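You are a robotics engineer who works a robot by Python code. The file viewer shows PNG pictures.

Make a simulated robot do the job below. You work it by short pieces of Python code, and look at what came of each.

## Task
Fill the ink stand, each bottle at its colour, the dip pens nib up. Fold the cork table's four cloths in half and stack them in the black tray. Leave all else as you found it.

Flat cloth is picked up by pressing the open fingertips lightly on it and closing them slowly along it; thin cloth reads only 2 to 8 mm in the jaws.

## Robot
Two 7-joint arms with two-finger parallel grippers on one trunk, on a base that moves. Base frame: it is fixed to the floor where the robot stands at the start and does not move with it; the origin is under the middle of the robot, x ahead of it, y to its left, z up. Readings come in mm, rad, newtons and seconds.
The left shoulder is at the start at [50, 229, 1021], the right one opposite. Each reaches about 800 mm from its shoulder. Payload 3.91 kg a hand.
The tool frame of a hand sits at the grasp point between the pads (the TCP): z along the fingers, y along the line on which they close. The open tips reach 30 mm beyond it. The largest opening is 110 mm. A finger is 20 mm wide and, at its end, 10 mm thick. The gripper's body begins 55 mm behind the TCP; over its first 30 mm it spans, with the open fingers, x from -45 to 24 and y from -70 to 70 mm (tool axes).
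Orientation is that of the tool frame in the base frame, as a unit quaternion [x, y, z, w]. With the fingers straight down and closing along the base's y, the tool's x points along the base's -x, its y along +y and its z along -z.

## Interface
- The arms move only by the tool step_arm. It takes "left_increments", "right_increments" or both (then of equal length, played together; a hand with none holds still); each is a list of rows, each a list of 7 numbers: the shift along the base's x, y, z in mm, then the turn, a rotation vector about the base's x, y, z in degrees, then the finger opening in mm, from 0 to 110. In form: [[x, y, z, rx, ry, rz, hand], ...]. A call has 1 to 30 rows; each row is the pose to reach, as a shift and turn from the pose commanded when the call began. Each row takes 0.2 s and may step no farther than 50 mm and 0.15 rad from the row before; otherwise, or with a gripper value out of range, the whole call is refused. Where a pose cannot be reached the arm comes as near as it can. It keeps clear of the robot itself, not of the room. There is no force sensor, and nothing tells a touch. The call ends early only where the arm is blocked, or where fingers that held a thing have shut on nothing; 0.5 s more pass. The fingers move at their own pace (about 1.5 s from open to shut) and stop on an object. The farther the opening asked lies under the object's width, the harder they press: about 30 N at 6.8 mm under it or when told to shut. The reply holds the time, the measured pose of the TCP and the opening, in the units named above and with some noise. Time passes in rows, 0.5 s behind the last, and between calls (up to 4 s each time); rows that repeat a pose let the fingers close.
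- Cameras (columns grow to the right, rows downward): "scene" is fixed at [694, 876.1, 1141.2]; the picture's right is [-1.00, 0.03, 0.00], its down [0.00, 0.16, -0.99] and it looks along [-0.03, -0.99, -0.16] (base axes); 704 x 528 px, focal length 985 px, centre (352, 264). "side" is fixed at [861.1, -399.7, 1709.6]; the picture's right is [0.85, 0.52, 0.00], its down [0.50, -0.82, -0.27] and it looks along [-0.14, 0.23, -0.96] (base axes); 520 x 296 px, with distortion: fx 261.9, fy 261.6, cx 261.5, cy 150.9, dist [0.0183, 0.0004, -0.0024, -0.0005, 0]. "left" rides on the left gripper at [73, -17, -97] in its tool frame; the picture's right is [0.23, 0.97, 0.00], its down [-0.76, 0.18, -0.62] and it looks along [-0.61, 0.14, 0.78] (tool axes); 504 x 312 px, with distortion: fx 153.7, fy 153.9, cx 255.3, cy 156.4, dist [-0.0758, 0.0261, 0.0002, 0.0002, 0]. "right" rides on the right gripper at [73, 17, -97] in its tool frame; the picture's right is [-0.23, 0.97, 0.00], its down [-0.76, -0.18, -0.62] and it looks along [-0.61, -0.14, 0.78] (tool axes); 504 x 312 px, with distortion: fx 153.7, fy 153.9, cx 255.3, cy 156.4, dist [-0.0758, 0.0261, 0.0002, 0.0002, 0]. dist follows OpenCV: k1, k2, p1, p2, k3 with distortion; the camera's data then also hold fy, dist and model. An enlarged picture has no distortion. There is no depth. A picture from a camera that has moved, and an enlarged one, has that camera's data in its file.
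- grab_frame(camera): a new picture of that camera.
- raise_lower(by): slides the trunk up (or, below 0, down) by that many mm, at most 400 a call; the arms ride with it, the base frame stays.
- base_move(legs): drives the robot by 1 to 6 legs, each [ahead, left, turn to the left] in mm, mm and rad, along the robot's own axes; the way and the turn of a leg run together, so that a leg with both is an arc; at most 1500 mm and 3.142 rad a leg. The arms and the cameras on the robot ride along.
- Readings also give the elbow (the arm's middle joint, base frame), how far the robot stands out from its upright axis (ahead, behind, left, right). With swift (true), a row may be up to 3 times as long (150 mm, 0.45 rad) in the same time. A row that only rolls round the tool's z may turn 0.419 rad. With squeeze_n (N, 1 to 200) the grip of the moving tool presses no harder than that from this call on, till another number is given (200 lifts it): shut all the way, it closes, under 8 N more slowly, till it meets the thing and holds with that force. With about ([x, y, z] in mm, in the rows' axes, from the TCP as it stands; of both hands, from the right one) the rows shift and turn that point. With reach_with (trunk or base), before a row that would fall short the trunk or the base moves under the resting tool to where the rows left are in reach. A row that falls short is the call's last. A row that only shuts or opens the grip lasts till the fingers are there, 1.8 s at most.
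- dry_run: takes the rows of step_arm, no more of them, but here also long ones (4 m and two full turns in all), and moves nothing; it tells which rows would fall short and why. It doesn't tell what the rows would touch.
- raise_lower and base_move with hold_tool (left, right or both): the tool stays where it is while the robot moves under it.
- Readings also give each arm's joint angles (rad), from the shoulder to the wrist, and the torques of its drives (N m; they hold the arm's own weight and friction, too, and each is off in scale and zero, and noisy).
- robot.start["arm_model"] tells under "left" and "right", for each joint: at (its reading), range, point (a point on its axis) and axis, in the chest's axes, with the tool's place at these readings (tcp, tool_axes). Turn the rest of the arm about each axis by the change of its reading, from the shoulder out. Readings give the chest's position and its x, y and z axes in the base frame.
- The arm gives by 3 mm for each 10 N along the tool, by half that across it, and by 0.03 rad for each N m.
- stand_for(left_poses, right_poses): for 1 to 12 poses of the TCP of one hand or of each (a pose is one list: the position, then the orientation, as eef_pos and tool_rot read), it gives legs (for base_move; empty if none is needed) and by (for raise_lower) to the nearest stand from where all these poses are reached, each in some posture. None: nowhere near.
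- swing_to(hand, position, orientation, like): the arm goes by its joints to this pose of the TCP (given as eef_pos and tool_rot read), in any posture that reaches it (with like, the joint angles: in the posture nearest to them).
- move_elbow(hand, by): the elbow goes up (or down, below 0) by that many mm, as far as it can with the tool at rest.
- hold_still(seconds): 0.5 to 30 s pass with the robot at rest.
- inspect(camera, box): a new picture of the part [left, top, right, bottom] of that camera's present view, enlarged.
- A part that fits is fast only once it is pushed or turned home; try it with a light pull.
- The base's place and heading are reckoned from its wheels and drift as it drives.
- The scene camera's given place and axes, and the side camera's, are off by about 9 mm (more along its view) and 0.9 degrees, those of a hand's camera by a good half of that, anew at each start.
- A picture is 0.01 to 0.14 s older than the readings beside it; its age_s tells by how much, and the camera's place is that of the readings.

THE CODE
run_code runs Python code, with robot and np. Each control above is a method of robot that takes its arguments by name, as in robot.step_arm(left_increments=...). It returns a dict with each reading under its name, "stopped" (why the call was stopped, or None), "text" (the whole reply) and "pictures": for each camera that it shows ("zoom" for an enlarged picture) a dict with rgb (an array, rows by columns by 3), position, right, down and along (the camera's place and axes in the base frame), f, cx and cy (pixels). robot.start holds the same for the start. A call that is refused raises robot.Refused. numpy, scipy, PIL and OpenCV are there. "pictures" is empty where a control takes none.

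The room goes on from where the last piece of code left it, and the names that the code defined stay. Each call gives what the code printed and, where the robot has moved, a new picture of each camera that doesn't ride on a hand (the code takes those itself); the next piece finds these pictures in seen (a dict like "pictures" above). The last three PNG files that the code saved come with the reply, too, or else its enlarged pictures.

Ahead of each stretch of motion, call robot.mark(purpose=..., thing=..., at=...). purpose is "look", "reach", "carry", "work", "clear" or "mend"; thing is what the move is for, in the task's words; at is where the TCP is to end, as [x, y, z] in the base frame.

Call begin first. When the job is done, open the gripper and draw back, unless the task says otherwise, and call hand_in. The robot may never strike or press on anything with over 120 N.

Request:
begin()

```text
The code runs in /workdir/runs/start0.
t: 0.0
left_eef_pos: [481.8, 36.9, 975.9]
left_tool_rot: [-0.005, 1.0, -0.001, -0.001]
left_width: 110.0
left_joint angles: [1.81, 0.279, -1.449, 1.389, -1.37, 1.792, -1.984]
left_joint torques: [19.65, -0.66, 8.06, -0.43, -0.05, 0.05, 0.05]
left_elbow: [344.0, 294.9, 1095.8]
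right_eef_pos: [301.1, -373.5, 947.1]
right_tool_rot: [0.001, 1.0, 0.004, -0.003]
right_width: 110.0
right_joint angles: [0.278, 1.967, -0.063, 2.194, -1.117, 1.532, -2.594]
right_joint torques: [4.63, 8.91, 4.81, -2.76, -0.01, -0.01, -0.14]
right_elbow: [37.1, -515.0, 1141.0]
trunk travel left (down, up): [-241.0, 262.0]
robot x, y, heading: [2.0, -3.5, 0.002]
stands out: [520.0, 300.0, 360.0, 590.0]
chest position: [0.2, -0.0, 1021.3]
chest axes: [[1.0, 0.0, 0.0], [0.0, 1.0, 0.0], [0.0, 0.0, 1.0]]
at 0 s; pictures: scene, side
```

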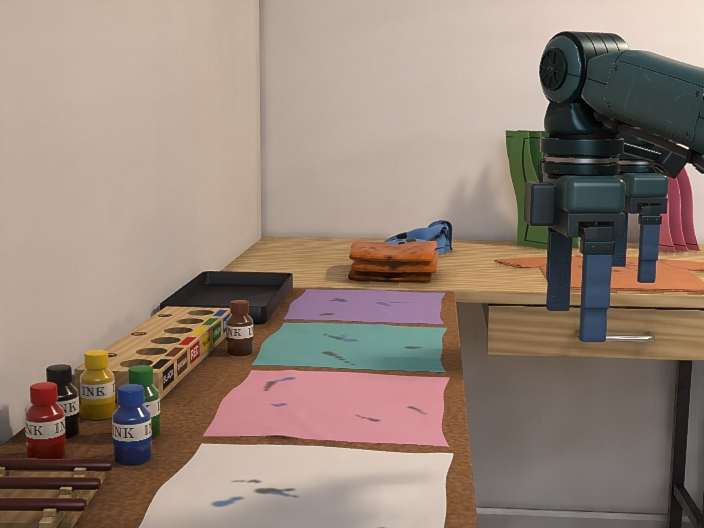

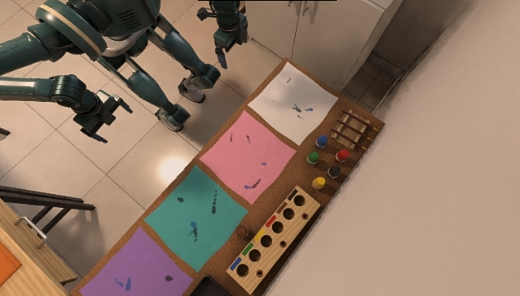

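```python
import numpy as np, cv2, json
from PIL import Image
S=robot.start
print(S.keys())
for k,v in S['pictures'].items():
    print(k,{a:(b if a!='rgb' else b.shape) for a,b in v.items()})
print(S['arm_model'])
def save(p,name,scale=1):
    im=Image.fromarray(p['rgb'] if isinstance(p,dict) else p)
    if scale!=1: im=im.resize((int(im.width*scale),int(im.height*scale)),Image.BICUBIC)
    im.save(name)
r=robot.inspect(camera='side',box=[210,150,350,296]); z1=r['pictures']['zoom'];save(z1,'z1.png')
print({a:(b if a!='rgb' else b.shape) for a,b in z1.items()})
r=robot.inspect(camera='side',box=[290,90,400,200]); z2=r['pictures']['zoom'];save(z2,'z2.png')
r=robot.inspect(camera='scene',box=[0,260,300,528]); z3=r['pictures']['zoom'];save(z3,'z3.png')
```

```text
dict_keys(['stopped', 'text', 't', 'left_eef_pos', 'left_tool_rot', 'left_width', 'left_joint angles', 'left_joint torques', 'left_elbow', 'right_eef_pos', 'right_tool_rot', 'right_width', 'right_joint angles', 'right_joint torques', 'right_elbow', 'trunk travel left (down, up)', 'robot x, y, heading', 'stands out', 'chest position', 'chest axes', 'pictures', 'arm_model'])
scene {'position': array([ 694. ,  876.1, 1141.2]), 'right': array([-0.9997,  0.0255,  0.    ]), 'down': array([ 0.0042,  0.1641, -0.9864]), 'along': array([-0.0251, -0.9861, -0.1642]), 'f': 985.3, 'cx': 352.0, 'cy': 264.0, 'age_s': 0.119, 'rgb': (528, 704, 3)}
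right {'position': array([ 228.2, -356.9, 1044.7]), 'right': array([0.23  , 0.9731, 0.0058]), 'down': array([ 0.7652, -0.1845,  0.6168]), 'along': array([ 0.6014, -0.1374, -0.7871]), 'f': 153.7, 'cx': 255.3, 'cy': 156.4, 'fy': 153.9, 'dist': array([-0.0758,  0.0261,  0.0002,  0.0002,  0.    ]), 'model': 'radial', 'age_s': 0.123, 'rgb': (312, 504, 3)}
left {'position': array([ 409.6,   18.5, 1074.2]), 'right': array([-0.2374,  0.9714, -0.0019]), 'down': array([0.7607, 0.1871, 0.6216]), 'along': array([ 0.6042,  0.1461, -0.7833]), 'f': 153.7, 'cx': 255.3, 'cy': 156.4, 'fy': 153.9, 'dist': array([-0.0758,  0.0261,  0.0002,  0.0002,  0.    ]), 'model': 'radial', 'age_s': 0.111, 'rgb': (312, 504, 3)}
side {'position': array([ 861.1, -399.7, 1709.6]), 'right': array([0.852 , 0.5236, 0.    ]), 'down': array([ 0.5038, -0.8197, -0.2724]), 'along': array([-0.1427,  0.2321, -0.9622]), 'f': 261.9, 'cx': 261.5, 'cy': 150.9, 'fy': 261.6, 'dist': array([ 0.0183,  0.0004, -0.0024, -0.0005,  0.    ]), 'model': 'radial', 'age_s': 0.124, 'rgb': (296, 520, 3)}
{'left': {'at': [1.8106, 0.27873, -1.44862, 1.38858, -1.37061, 1.79263, -1.98409], 'range': [[-1.15192, 2.96706], [-0.40143, 2.56563], [-2.56563, 2.56563], [0.03491, 2.51327], [-2.86234, 2.86234], [-2.00713, 2.00713], [-3.00197, 3.00197]], 'point': [[50.0, 164.6, 0.0], [50.0, 229.0, 0.0], [136.9, 254.6, 21.2], [344.2, 295.2, 74.5], [400.3, 218.8, 99.6], [482.3, 37.5, 144.8], [482.2, 37.4, 89.8]], 'axis': [[0.0, -1.0, 0.0], [-0.2375, 0.0, 0.9714], [-0.9339, -0.2751, -0.2283], [0.2683, -0.1171, -0.9562], [-0.4017, 0.8886, -0.2216], [0.9115, 0.4114, -0.0026], [0.0017, 0.0025, 1.0]], 'slides': [False, False, False, False, False, False, False], 'tcp': [481.9, 37.0, -45.2], 'tool_axes': [[-0.9999, -0.0106, 0.0018], [-0.0106, 0.9999, -0.0025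], [-0.0017, -0.0025, -1.0]]}, 'right': {'at': [0.27768, 1.96716, -0.06266, 2.19458, -1.11753, 1.53275, -2.59304], 'range': [[-1.15192, 2.96706], [-0.40143, 2.56563], [-2.56563, 2.56563], [0.03491, 2.51327], [-2.86234, 2.86234], [-2.00713, 2.00713], [-3.00197, 3.00197]], 'point': [[50.0, -164.6, 0.0], [50.0, -229.0, 0.0], [40.2, -314.8, 34.5], [36.7, -515.5, 119.4], [128.3, -480.9, 124.2], [302.5, -375.0, 116.1], [302.1, -374.5, 61.1]], 'axis': [[0.0, -1.0, 0.0], [-0.9617, 0.0, -0.2742], [-0.1059, -0.9225, 0.3713], [-0.1922, 0.3853, 0.9026], [0.8537, 0.5192, -0.0399], [-0.5192, 0.8546, 0.0098], [-0.0066, 0.0075, -1.0]], 'slides': [False, False, False, False, False, False, False], 'tcp': [301.2, -373.5, -73.9], 'tool_axes': [[-1.0, 0.0025, 0.0066], [0.0026, 1.0, 0.0074], [-0.0066, 0.0075, -1.0]]}}
{'position': array([ 861.1, -399.7, 1709.6]), 'right': array([0.852 , 0.5236, 0.    ]), 'down': array([ 0.5038, -0.8197, -0.2724]), 'along': array([-0.1427,  0.2321, -0.9622]), 'f': 530.0, 'cx': 222.5, 'cy': 1.7, 'age_s': 0.124, 'rgb': (295, 520, 3)}
at 0 s; pictures: z1.png, z2.png, z3.png
```

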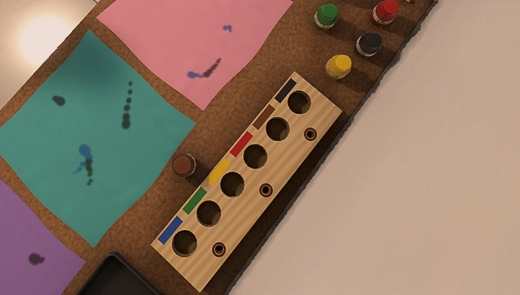

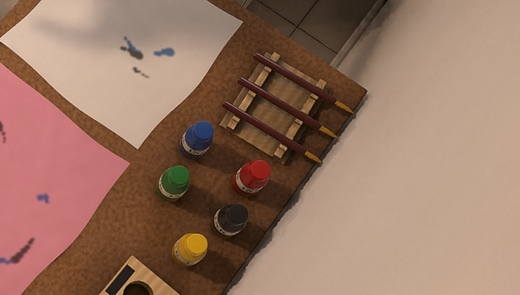

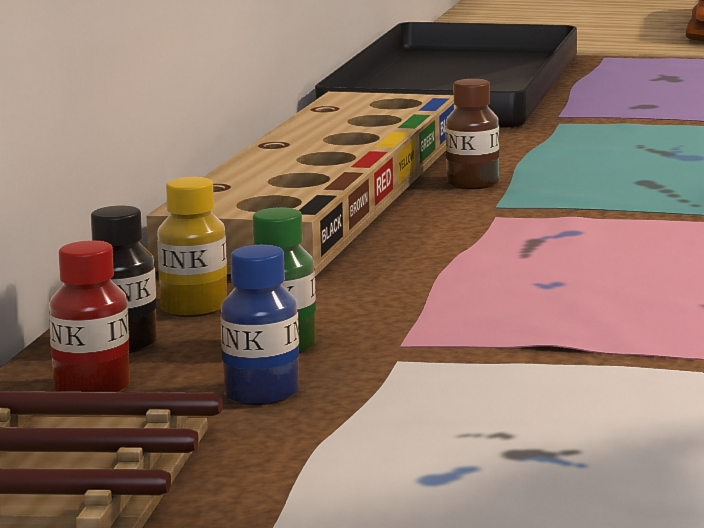

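```python
L0=robot.grab_frame(camera='left')['pictures']['left'];save(L0,'l0.png',2)
R0=robot.grab_frame(camera='right')['pictures']['right'];save(R0,'r0.png',2)
save(S['pictures']['side'],'side0.png',3)
```

```text
at 0 s; pictures: l0.png, r0.png, side0.png
```

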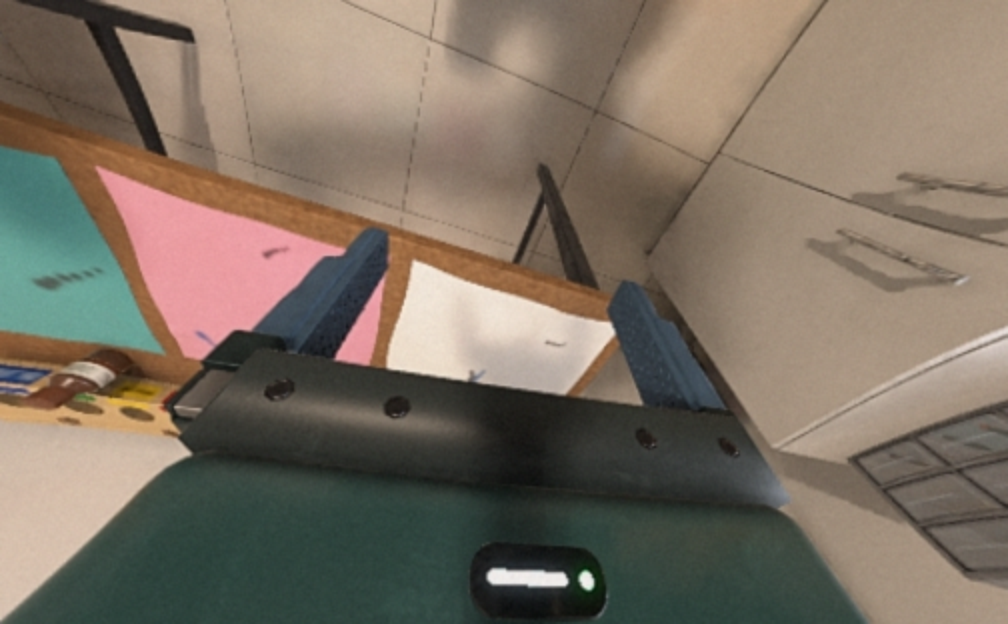

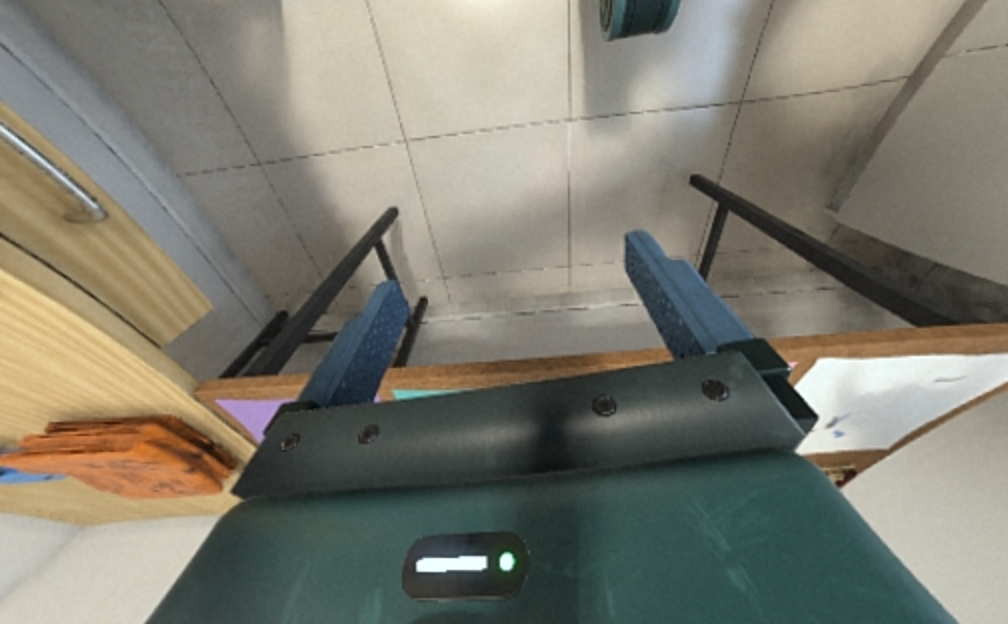

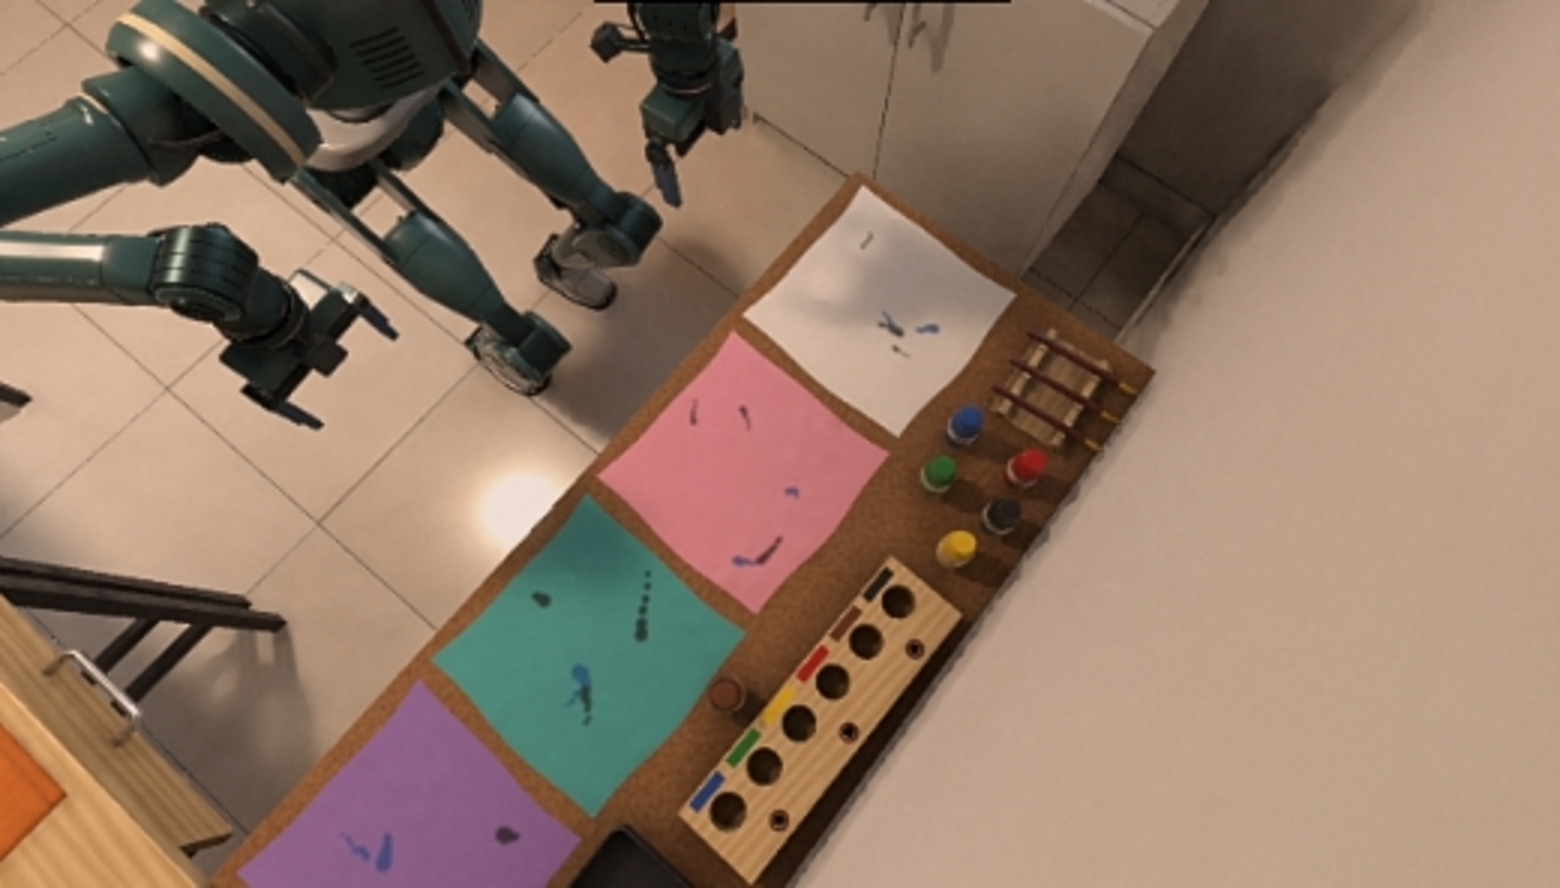

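```python
from scipy.spatial.transform import Rotation as Rot
from scipy.optimize import least_squares
def ray(p,u,v):
    fx=p['f'];fy=p.get('fy',fx)
    if p.get('dist') is not None:
        K=np.array([[fx,0,p['cx']],[0,fy,p['cy']],[0,0,1]])
        xy=cv2.undistortPointsIter(np.array([[[u,v]]],float),K,np.array(p['dist'],float),None,None,(3,100,1e-9))[0,0]
    else: xy=[(u-p['cx'])/fx,(v-p['cy'])/fy]
    d=np.array(p['along'])+xy[0]*np.array(p['right'])+xy[1]*np.array(p['down'])
    return np.array(p['position'],float),d/np.linalg.norm(d)
def proj(p,P):
    P=np.atleast_2d(np.array(P,float))-p['position']
    c=np.stack([P@p['right'],P@p['down'],P@p['along']],1)
    x=c[:,0]/c[:,2];y=c[:,1]/c[:,2]
    if p.get('dist') is not None:
        k1,k2,p1,p2,k3=p['dist'];r2=x*x+y*y;g=1+k1*r2+k2*r2**2+k3*r2**3
        x,y=x*g+2*p1*x*y+p2*(r2+2*x*x),y*g+p1*(r2+2*y*y)+2*p2*x*y
    return np.stack([p['f']*x+p['cx'],p.get('fy',p['f'])*y+p['cy']],1).squeeze()
def onz(p,u,v,z):
    o,d=ray(p,u,v);return o+d*(z-o[2])/d[2]
def tri(obs):
    A=np.zeros((3,3));b=np.zeros(3);rs=[ray(*o) for o in obs]
    for o,d in rs:
        M=np.eye(3)-np.outer(d,d);A+=M;b+=M@o
    X=np.linalg.solve(A,b)
    return X,[float(np.linalg.norm((np.eye(3)-np.outer(d,d))@(X-o))) for o,d in rs]
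def zoom(cam,box,name=None,scale=1):
    z=robot.inspect(camera=cam,box=box)['pictures']['zoom']
    if name: save(z,name,scale)
    return z
np.set_printoptions(precision=1,suppress=True,linewidth=160)
zs_b=zoom('side',[290,125,375,200],'a.png',2)
zs_p=zoom('side',[310,100,397,155],'b.png',2)
zc_b=zoom('scene',[10,340,190,475],'c.png',1.5)
```

```text
at 0 s; pictures: a.png, b.png, c.png
```

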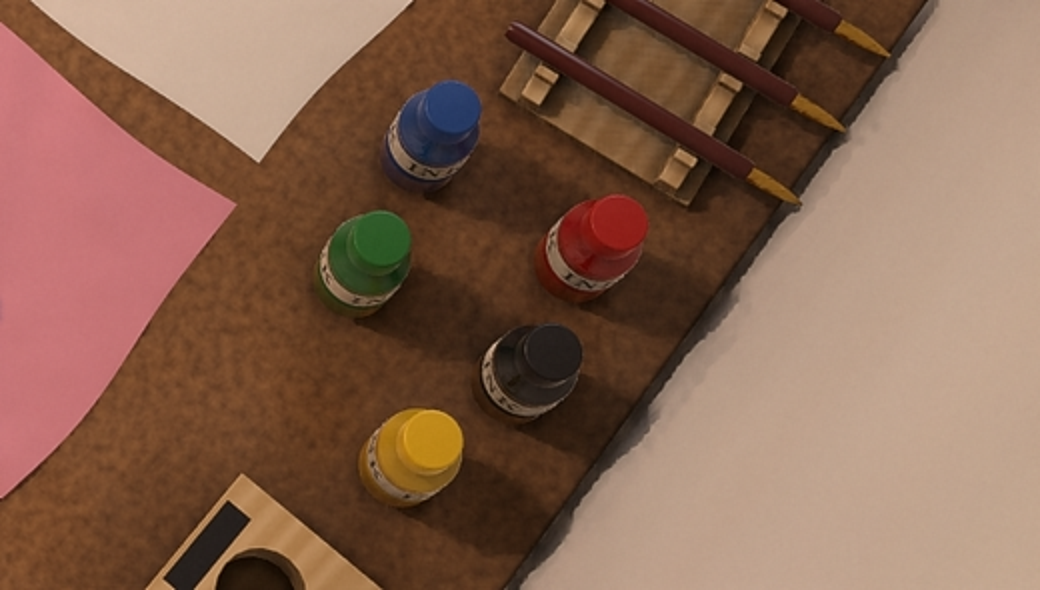

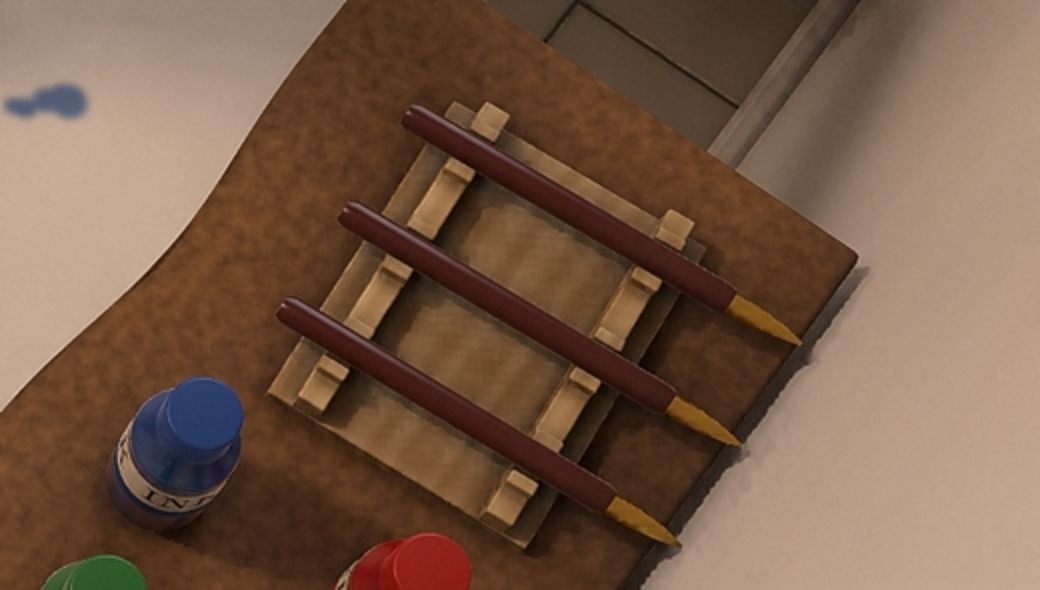

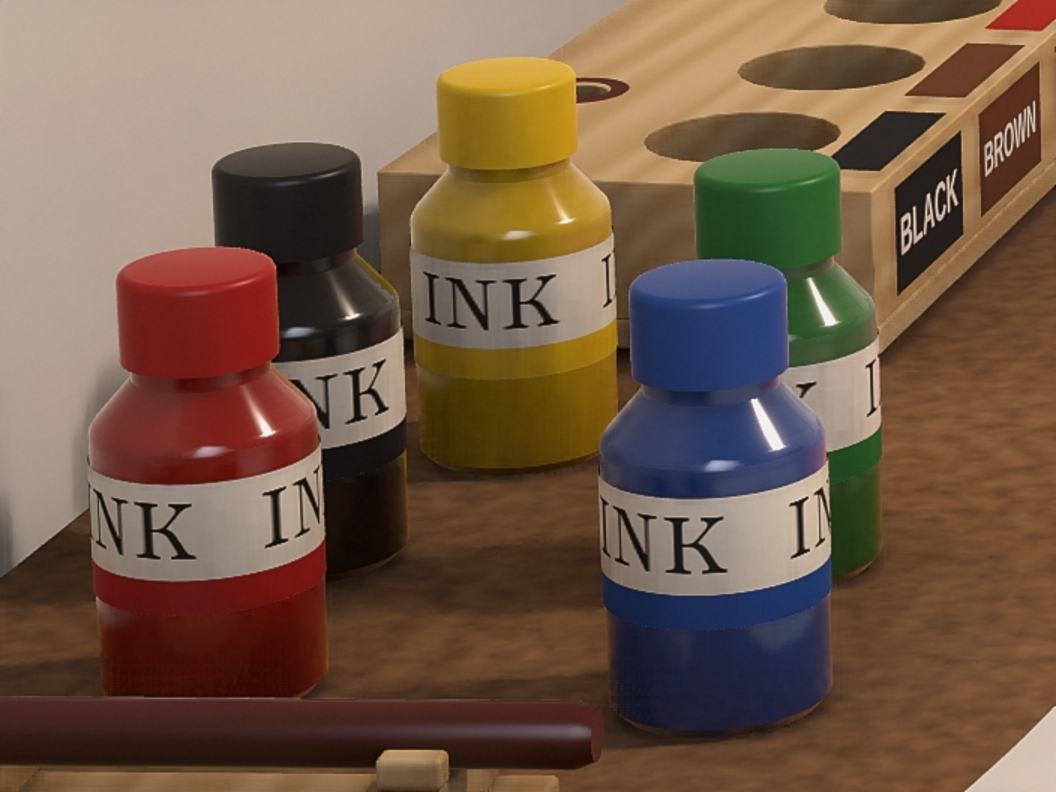

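```python
zs_s=zoom('side',[200,180,380,296],'a.png',2)
zc_s=zoom('scene',[90,260,300,417],'b.png',1.5)
zc_p=zoom('scene',[0,420,150,528],'c.png',1.5)
```

```text
at 0 s; pictures: a.png, b.png, c.png
```

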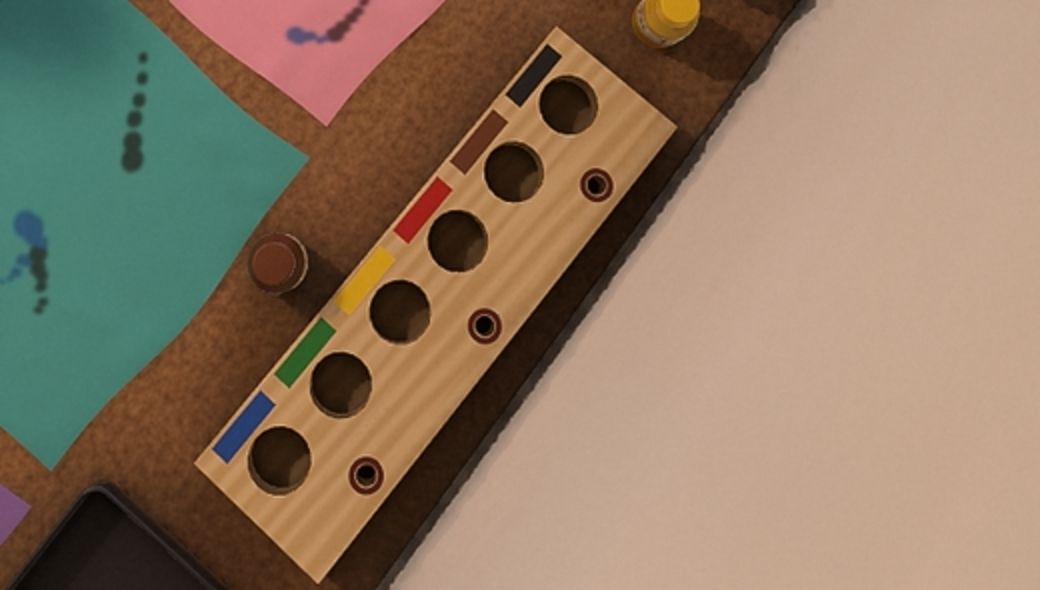

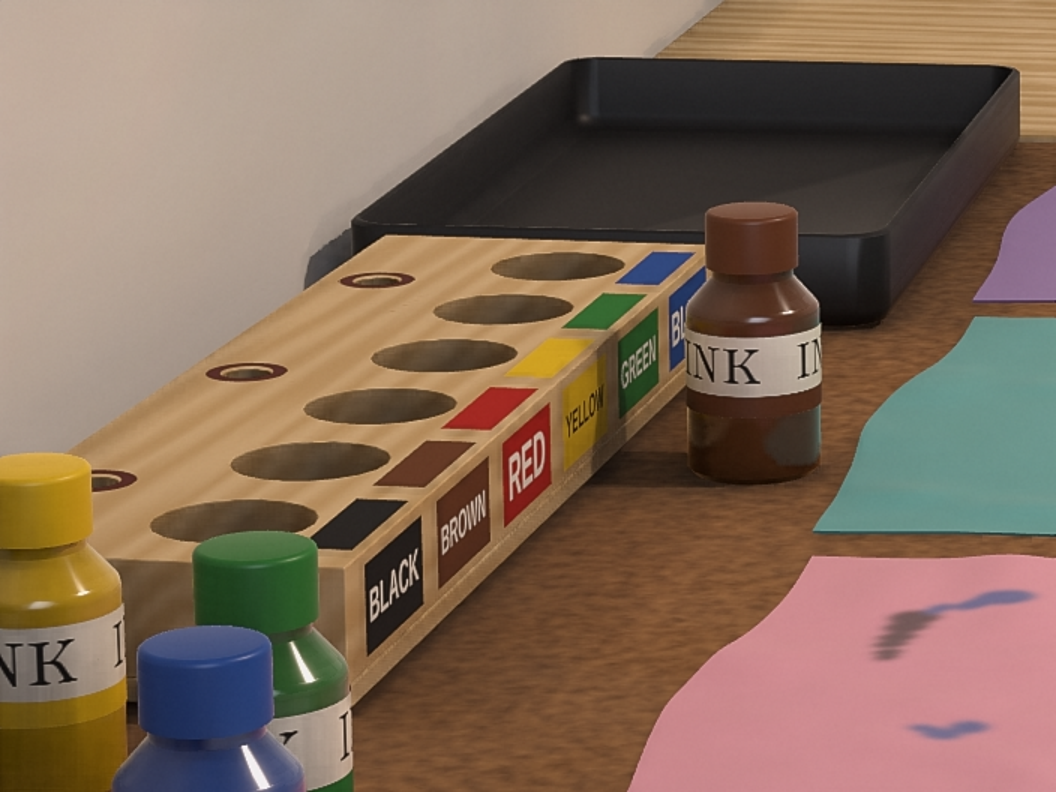

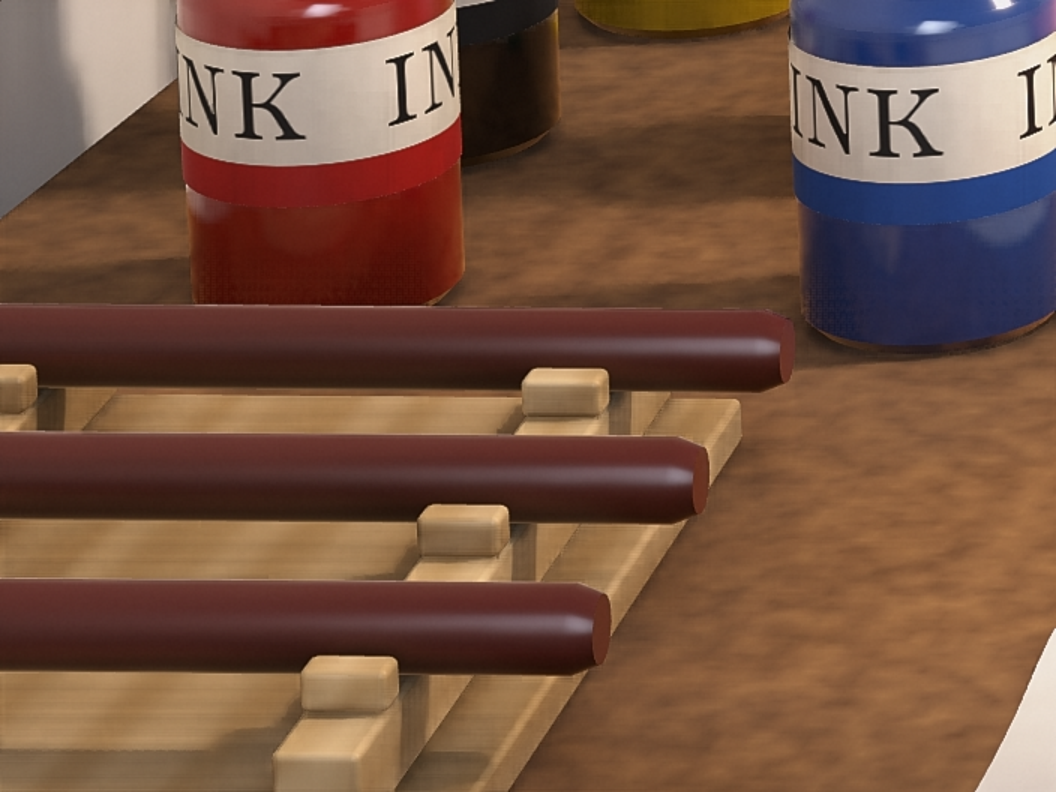

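```python
def O(p,u,v,s): return (p,(u+.5)/s-.5,(v+.5)/s-.5)
F={}
F['cap_blue']=[O(zs_b,453,107,2),O(zc_b,708,278,1.5)]
F['cap_green']=[O(zs_b,382,238,2),O(zc_b,767,166,1.5)]
F['cap_red']=[O(zs_b,619,222,2),O(zc_b,197,266,1.5)]
F['cap_black']=[O(zs_b,553,351,2),O(zc_b,287,160,1.5)]
F['cap_yellow']=[O(zs_b,433,438,2),O(zc_b,507,73,1.5)]
F['cap_brown']=[O(zs_s,273,265,2),O(zc_s,751,211,1.5)]
F['h_black']=[O(zs_s,568.5,104,2),O(zc_s,234,521,1.5)]
F['h_brown']=[O(zs_s,514,171.5,2),O(zc_s,310,461,1.5)]
F['h_red']=[O(zs_s,458,240.5,2),O(zc_s,380,406,1.5)]
F['h_yellow']=[O(zs_s,400,311.5,2),O(zc_s,444,355,1.5)]
F['h_green']=[O(zs_s,341,384.5,2),O(zc_s,503,309,1.5)]
F['h_blue']=[O(zs_s,280,460,2),O(zc_s,558,266,1.5)]
F['p1']=[O(zs_s,596.5,185,2),O(zc_s,97,481,1.5)]
F['p2']=[O(zs_s,484.5,326,2),O(zc_s,246,372,1.5)]
F['p3']=[O(zs_s,366.5,475,2),O(zc_s,377,280,1.5)]
F['st_c1']=[O(zs_s,556,27,2),O(zc_s,346,568,1.5)]
F['st_c2']=[O(zs_s,677,127,2),O(zc_b,378,171,1.5)]
F['st_c3']=[O(zs_s,319,583,2),O(zc_s,386,236,1.5)]
F['pen1_end']=[O(zs_p,283,310,2),O(zc_p,787,350,1.5)]
F['pen2_end']=[O(zs_p,345,213,2),O(zc_p,701,480,1.5)]
F['pen3_end']=[O(zs_p,408,117,2),O(zc_p,601,629,1.5)]
for k,o in F.items(): print(k,*tri(o))
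zs_c1=zoom('side',[185,50,345,210],'a.png',2)
zs_c2=zoom('side',[60,150,260,296],'b.png',2)
zc_c=zoom('scene',[130,270,480,528],'c.png',1.5)
```

```text
cap_blue [889.1 -49.9 867.2] [4.289192811785229, 4.2891928117851155]
cap_green [ 891.3 -117.3  867.5] [3.7694261485936855, 3.7694261485934835]
cap_red [974.1 -58.8 867.5] [3.198331184572027, 3.198331184572006]
cap_black [ 976.  -123.1  867.9] [2.8633600875712406, 2.8633600875713636]
cap_yellow [ 950.6 -181.4  868.3] [2.8270085445352597, 2.8270085445354707]
cap_brown [ 816.8 -449.7  868.6] [2.220896171628871, 2.220896171628744]
h_black [ 924.1 -267.8  832.1] [2.4691224555041122, 2.4691224555041558]
h_brown [ 915.5 -323.2  832.2] [2.181478913693596, 2.181478913693748]
h_red [ 906.8 -378.3  832.5] [1.918063879331563, 1.9180638793314737]
h_yellow [ 898.1 -433.7  832.9] [1.5031310512417313, 1.50313105124145]
h_green [ 889.5 -488.8  833. ] [1.2757451568706264, 1.2757451568704066]
h_blue [ 880.8 -544.2  833.3] [1.0800313298577828, 1.080031329857935]
p1 [ 964.1 -303.1  832.9] [2.6006543176381216, 2.6006543176384986]
p2 [ 947.3 -413.5  833.4] [1.3283821241710743, 1.3283821241711335]
p3 [ 929.9 -523.8  833.9] [0.8596083204405627, 0.8596083204403524]
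st_c1 [ 891.8 -228.4  831.4] [3.192482845506528, 3.192482845506298]
st_c2 [ 991.2 -244.   832.2] [2.153318007919292, 2.1533180079192427]
st_c3 [ 937.2 -588.4  833.2] [0.44955066970518504, 0.4495506697051463]
pen1_end [895.6  18.3 814.4] [5.071547458668677, 5.071547458668614]
pen2_end [897.2  61.  814.1] [5.2521336936912615, 5.2521336936912935]
pen3_end [899.2 104.5 813.4] [5.4946327975216605, 5.4946327975217715]
at 0 s; pictures: a.png, b.png, c.png
```

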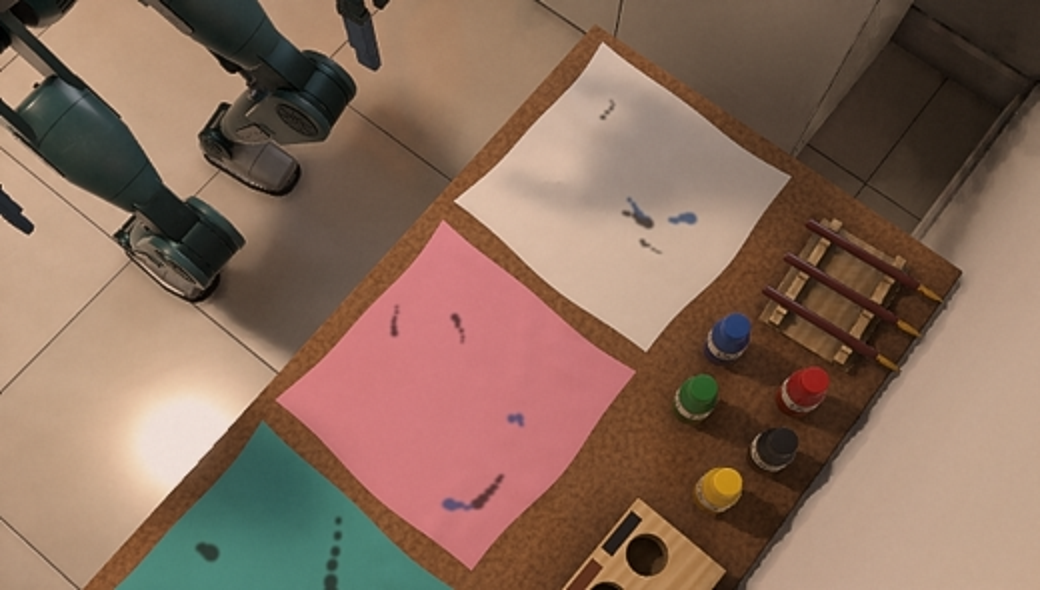

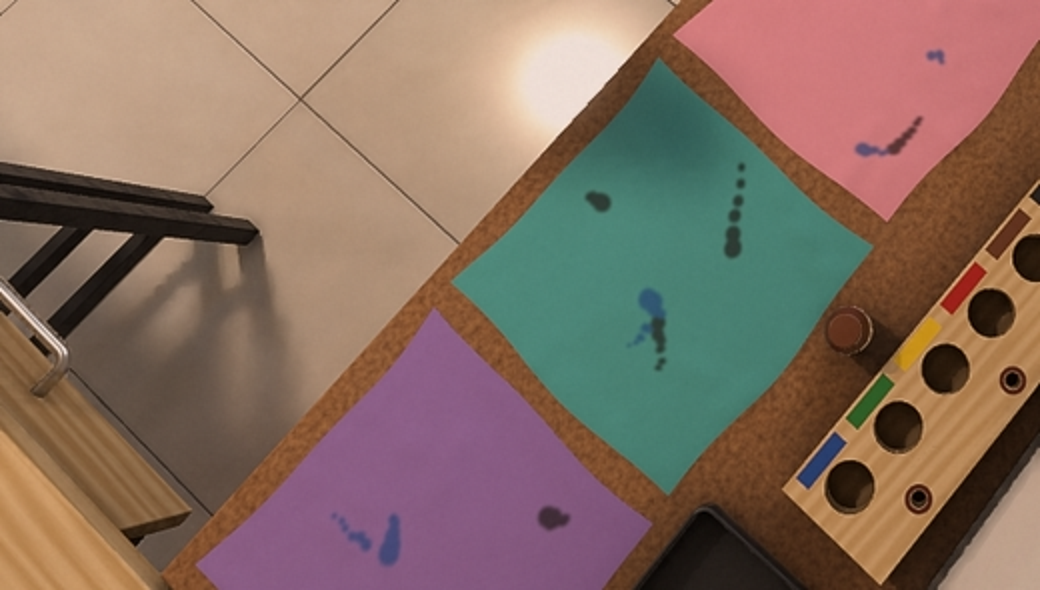

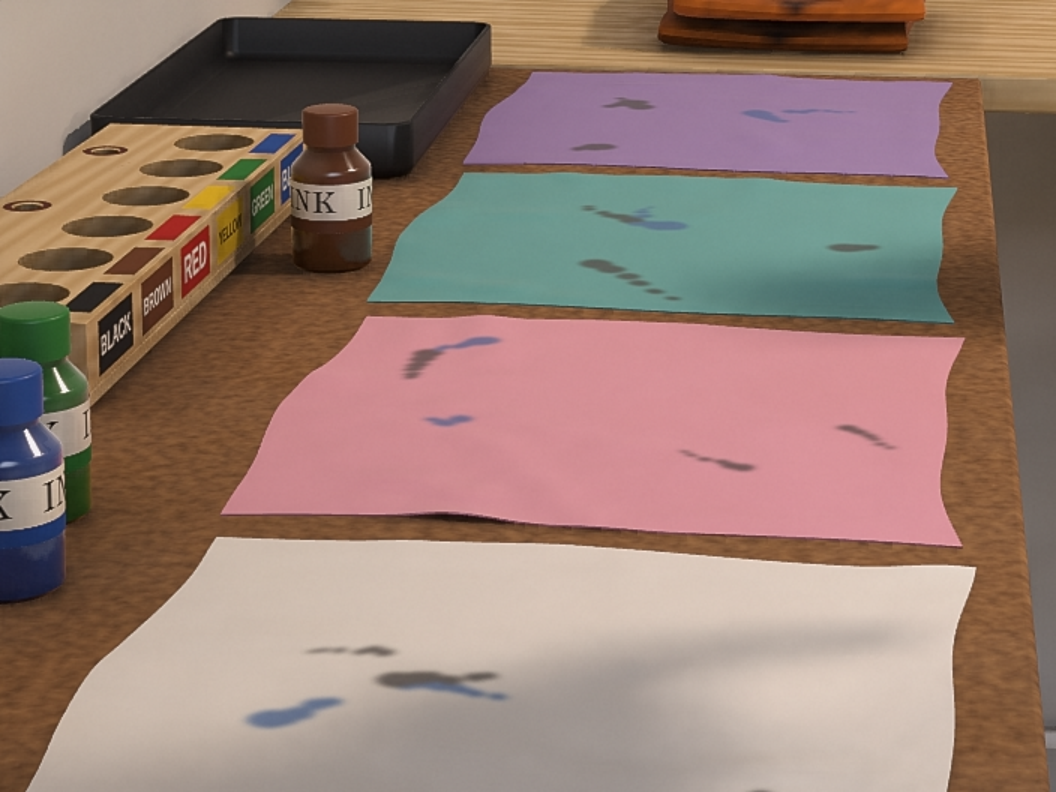

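```python
F['w_nr']=[O(zs_c1,454,202,2),O(zc_c,976,567,1.5)]
F['w_fr']=[O(zs_c1,646,352,2),O(zc_c,216,537,1.5)]
F['p_nl']=[O(zs_c1,444,220,2),O(zc_c,962,546,1.5)]
F['p_fl']=[O(zs_c1,635,371,2),O(zc_c,221,513,1.5)]
F['p_nr']=[O(zs_c1,276,400,2),O(zc_c,965,338,1.5)]
F['p_fr']=[O(zs_c1,472,571,2),O(zc_c,367,316,1.5)]
F['t_nl']=[O(zs_c2,659,58,2),O(zc_c,953,322,1.5)]
F['t_fl']=[O(zs_c2,874,245,2),O(zc_c,368,300,1.5)]
F['t_nr']=[O(zs_c2,452,282,2),O(zc_c,958,187,1.5)]
F['t_fr']=[O(zs_c2,668,496,2),O(zc_c,464,172,1.5)]
F['v_nl']=[O(zs_c2,434,307,2),O(zc_c,948,177,1.5)]
F['v_fl']=[O(zs_c2,652,523,2),O(zc_c,463,163,1.5)]
F['v_nr']=[O(zs_c2,196,565,2),O(zc_c,952,82,1.5)]
for k,o in F.items():
    if k[1]=='_' and k[0]!='h': print(k,*tri(o))
print(onz(*O(zs_c1,602,42,2),790),onz(*O(zs_c1,791,177,2),790))
zs_gl=zoom('side',[190,10,275,80],'a.png',2)
zs_gr=zoom('side',[65,85,150,150],'b.png',2)
zc_g=zoom('scene',[510,170,704,350],'c.png',1.5)
```

```text
w_nr [576.2 -51.5 794.6] [6.439560908118119, 6.439560908118258]
w_fr [827.4 -90.5 794.9] [4.112799452413093, 4.112799452413174]
p_nl [578.1 -73.8 793.8] [6.431411265790217, 6.431411265790189]
p_fl [ 828.1 -113.3  795.5] [3.750401784027997, 3.7504017840281287]
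p_nr [ 544.2 -321.   795.2] [4.099482223018069, 4.09948222301819]
p_fr [ 795.3 -360.1  796.6] [2.91698599662144, 2.9169859966213725]
t_nl [ 546.2 -345.   795.4] [3.902455970585495, 3.9024559705855553]
t_fl [ 796.1 -382.3  797.6] [2.5430362900000727, 2.543036289999986]
t_nr [ 512.7 -591.6  797. ] [2.3724498512882497, 2.3724498512883323]
t_fr [ 763.  -630.9  798. ] [0.584558161450175, 0.5845581614502194]
v_nl [ 513.9 -615.1  797.2] [1.1961433848845084, 1.196143384884456]
v_fl [ 764.1 -653.4  797.8] [0.12388119281768017, 0.12388119281790126]
v_nr [ 480.6 -862.6  798.9] [0.5933362633736659, 0.5933362633736851]
[616.8 195.3 790. ] [866.7 158.2 790. ]
at 0 s; pictures: a.png, b.png, c.png
```

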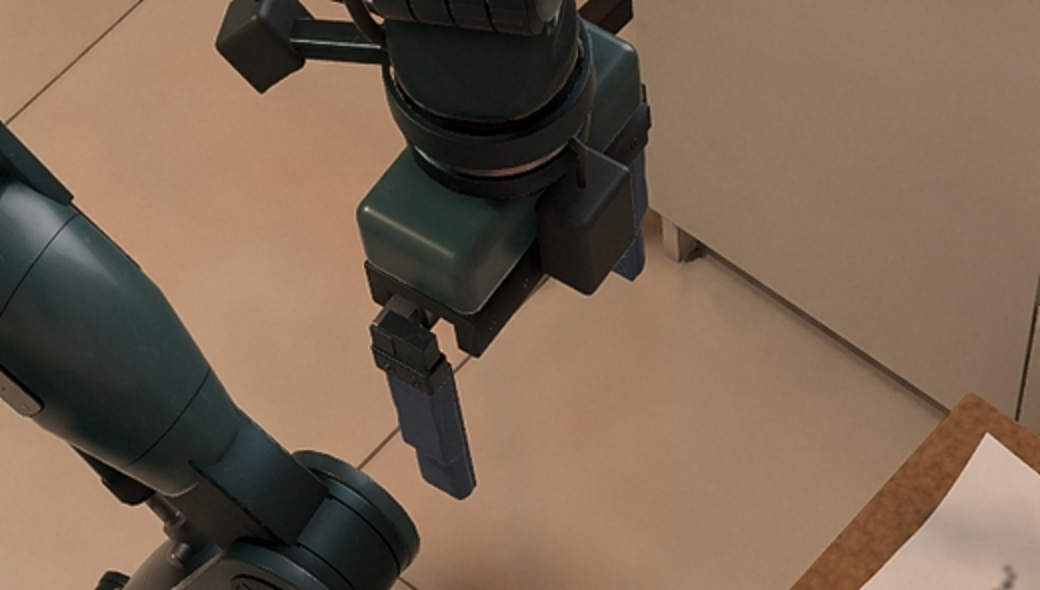

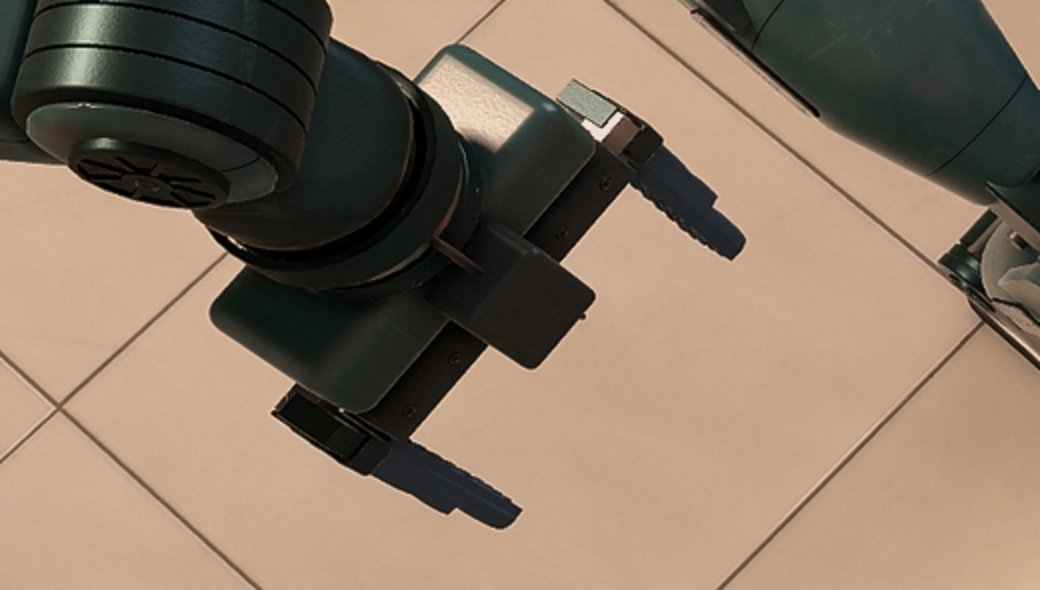

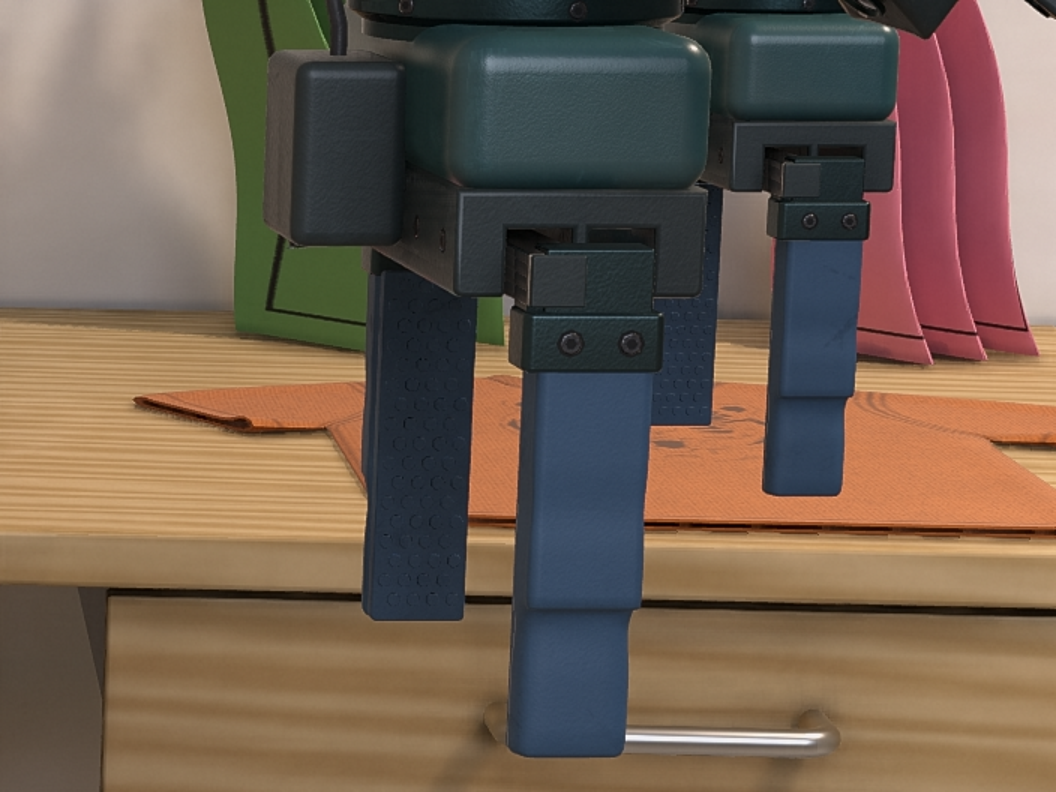

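```python
def toolpt(rd,hand,p):
    return np.array(rd[hand+'_eef_pos'])+Rot.from_quat(rd[hand+'_tool_rot']).apply(p)
K0=[(toolpt(S,'left',[0,65,30]),O(zc_g,566,756,1.5)),(toolpt(S,'left',[0,-55,30]),O(zc_g,418,620,1.5)),
    (toolpt(S,'right',[0,65,30]),O(zc_g,803,495,1.5)),(toolpt(S,'right',[10,-55,30]),O(zc_g,711,425,1.5)),
    (toolpt(S,'left',[-10,-60,30]),O(zs_gl,468,494,2)),(toolpt(S,'right',[-10,-60,30]),O(zs_gr,513,521,2)),(toolpt(S,'right',[-10,60,30]),O(zs_gr,740,251,2))]
for P,o in K0: print(P,proj(o[0],P)-np.array(o[1:]),o[0]['f'])
def camname(p):
    if np.linalg.norm(p['position']-S['pictures']['scene']['position'])<1e-3: return 'scene'
    if np.linalg.norm(p['position']-S['pictures']['side']['position'])<1e-3: return 'side'
def corr(p,c):
    q=dict(p);R=Rot.from_rotvec(c[3:6])
    q['position']=p['position']+c[:3]
    for k in('right','down','along'): q[k]=R.apply(p[k])
    return q
names=list(F)
groups={'cap':[n for n in names if n.startswith('cap')],'stand':[n for n in names if n.startswith('h_') or n.startswith('st_') or n in('p1','p2','p3')],
        'pen':[n for n in names if n.startswith('pen')],'cloth':[n for n in names if n[1]=='_' and n[0]!='h']}
def res(x):
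    C={'scene':x[:6],'side':x[6:12]};X=dict(zip(names,x[12:].reshape(-1,3)));r=[]
    for c in C.values(): r+=list(c[:3]/7)+list(c[3:]/np.radians(.6))
    for n in names:
        for p,u,v in F[n]: r+=list((proj(corr(p,C[camname(p)]),X[n])-[u,v])/.7)
    for P,(p,u,v) in K0:
        d=np.linalg.norm(P-p['position']);r+=list((proj(corr(p,C[camname(p)]),P)-[u,v])*d/p['f']/2.5)
    for g,ns in groups.items():
        z=np.array([X[n][2] for n in ns]);r+=list((z-z.mean())/(.7 if g=='cloth' else .3))
    return np.array(r)
x0=np.r_[np.zeros(12),np.concatenate([tri(F[n])[0] for n in names])]
sol=least_squares(res,x0,x_scale=np.r_[[1,1,1,.001,.001,.001]*2,np.ones(len(x0)-12)])
CC={'scene':sol.x[:6],'side':sol.x[6:12]};X=dict(zip(names,sol.x[12:].reshape(-1,3)))
for k,c in CC.items(): print(k,c[:3],np.degrees(c[3:])*10)
print(np.sqrt(np.mean(sol.fun**2)))
for n in names: print(n,X[n])
for P,o in K0: print(P,(proj(corr(o[0],CC[camname(o[0])]),P)-np.array(o[1:]))*np.linalg.norm(P-o[0]['position'])/o[0]['f'])
zr=zoom('side',[20,0,260,150],'a.png',2)
zd=zoom('side',[0,150,160,296],'b.png',2)
zt=zoom('scene',[140,200,500,400],'c.png',1.5)
```

```text
[481.1 101.8 945.8] [-8.9  5.8] 2890.1
[482.3 -18.2 946. ] [-13.2   3.7] 2890.1
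[ 301.1 -308.3  917.6] [-0.7  4.3] 2890.1
[ 290.8 -428.2  916.7] [-0.7  4.9] 2890.1
[492.3 -23.1 946. ] [ -0.2 -16.3] 1118.5
[ 310.8 -433.3  916.6] [  2.5 -10.6] 1192.7
[ 311.  -313.3  917.5] [ -1.9 -10.6] 1192.7
scene [ 8.6  2.  -0.9] [ 1.2  3.3 -2.3]
side [ 2.   8.  -1.1] [4.1 4.  7.4]
0.36051169323752674
cap_blue [885.2 -34.2 867.2]
cap_green [ 887.9 -101.7  867.2]
cap_red [969.6 -41.9 867.2]
cap_black [ 971.9 -106.4  867.2]
cap_yellow [ 947.  -165.4  867.2]
cap_brown [ 815.4 -435.9  867.1]
h_black [ 921.  -252.1  831.3]
h_brown [ 912.8 -307.6  831.2]
h_red [ 904.4 -363.1  831.3]
h_yellow [ 896.1 -418.7  831.3]
h_green [ 887.7 -474.   831.3]
h_blue [ 879.3 -529.5  831.3]
p1 [ 960.4 -287.5  831.5]
p2 [ 944.9 -398.2  831.5]
p3 [ 928.1 -508.9  831.5]
st_c1 [ 888.6 -212.7  831.1]
st_c2 [ 987.4 -227.5  831.3]
st_c3 [ 935.5 -572.8  831.1]
pen1_end [890.5  34.4 815.8]
pen2_end [891.9  77.2 815.8]
pen3_end [893.5 120.9 815.7]
w_nr [573.9 -41.7 796.8]
w_fr [824.2 -75.4 796.2]
p_nl [575.7 -63.1 796.3]
p_fl [825.2 -98.4 796.4]
p_nr [ 543.1 -310.5  796.3]
p_fr [ 793.1 -346.   796.3]
t_nl [ 545.1 -334.5  796.3]
t_fl [ 794.2 -368.7  796.8]
t_nr [ 512.2 -581.6  796.5]
t_fr [ 762.5 -617.5  796.4]
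v_nl [ 514.1 -605.1  796.4]
v_fl [ 763.8 -639.8  796.2]
v_nr [ 481.5 -853.5  796.6]
[481.1 101.8 945.8] [ 1.1 -0.4]
[482.3 -18.2 946. ] [-1. -1.]
[ 301.1 -308.3  917.6] [1.1 0. ]
[ 290.8 -428.2  916.7] [0.7 0.4]
[492.3 -23.1 946. ] [ 2.3 -0.2]
[ 310.8 -433.3  916.6] [1.2 0.2]
[ 311.  -313.3  917.5] [-0.6  1.2]
at 0 s; pictures: a.png, b.png, c.png
```

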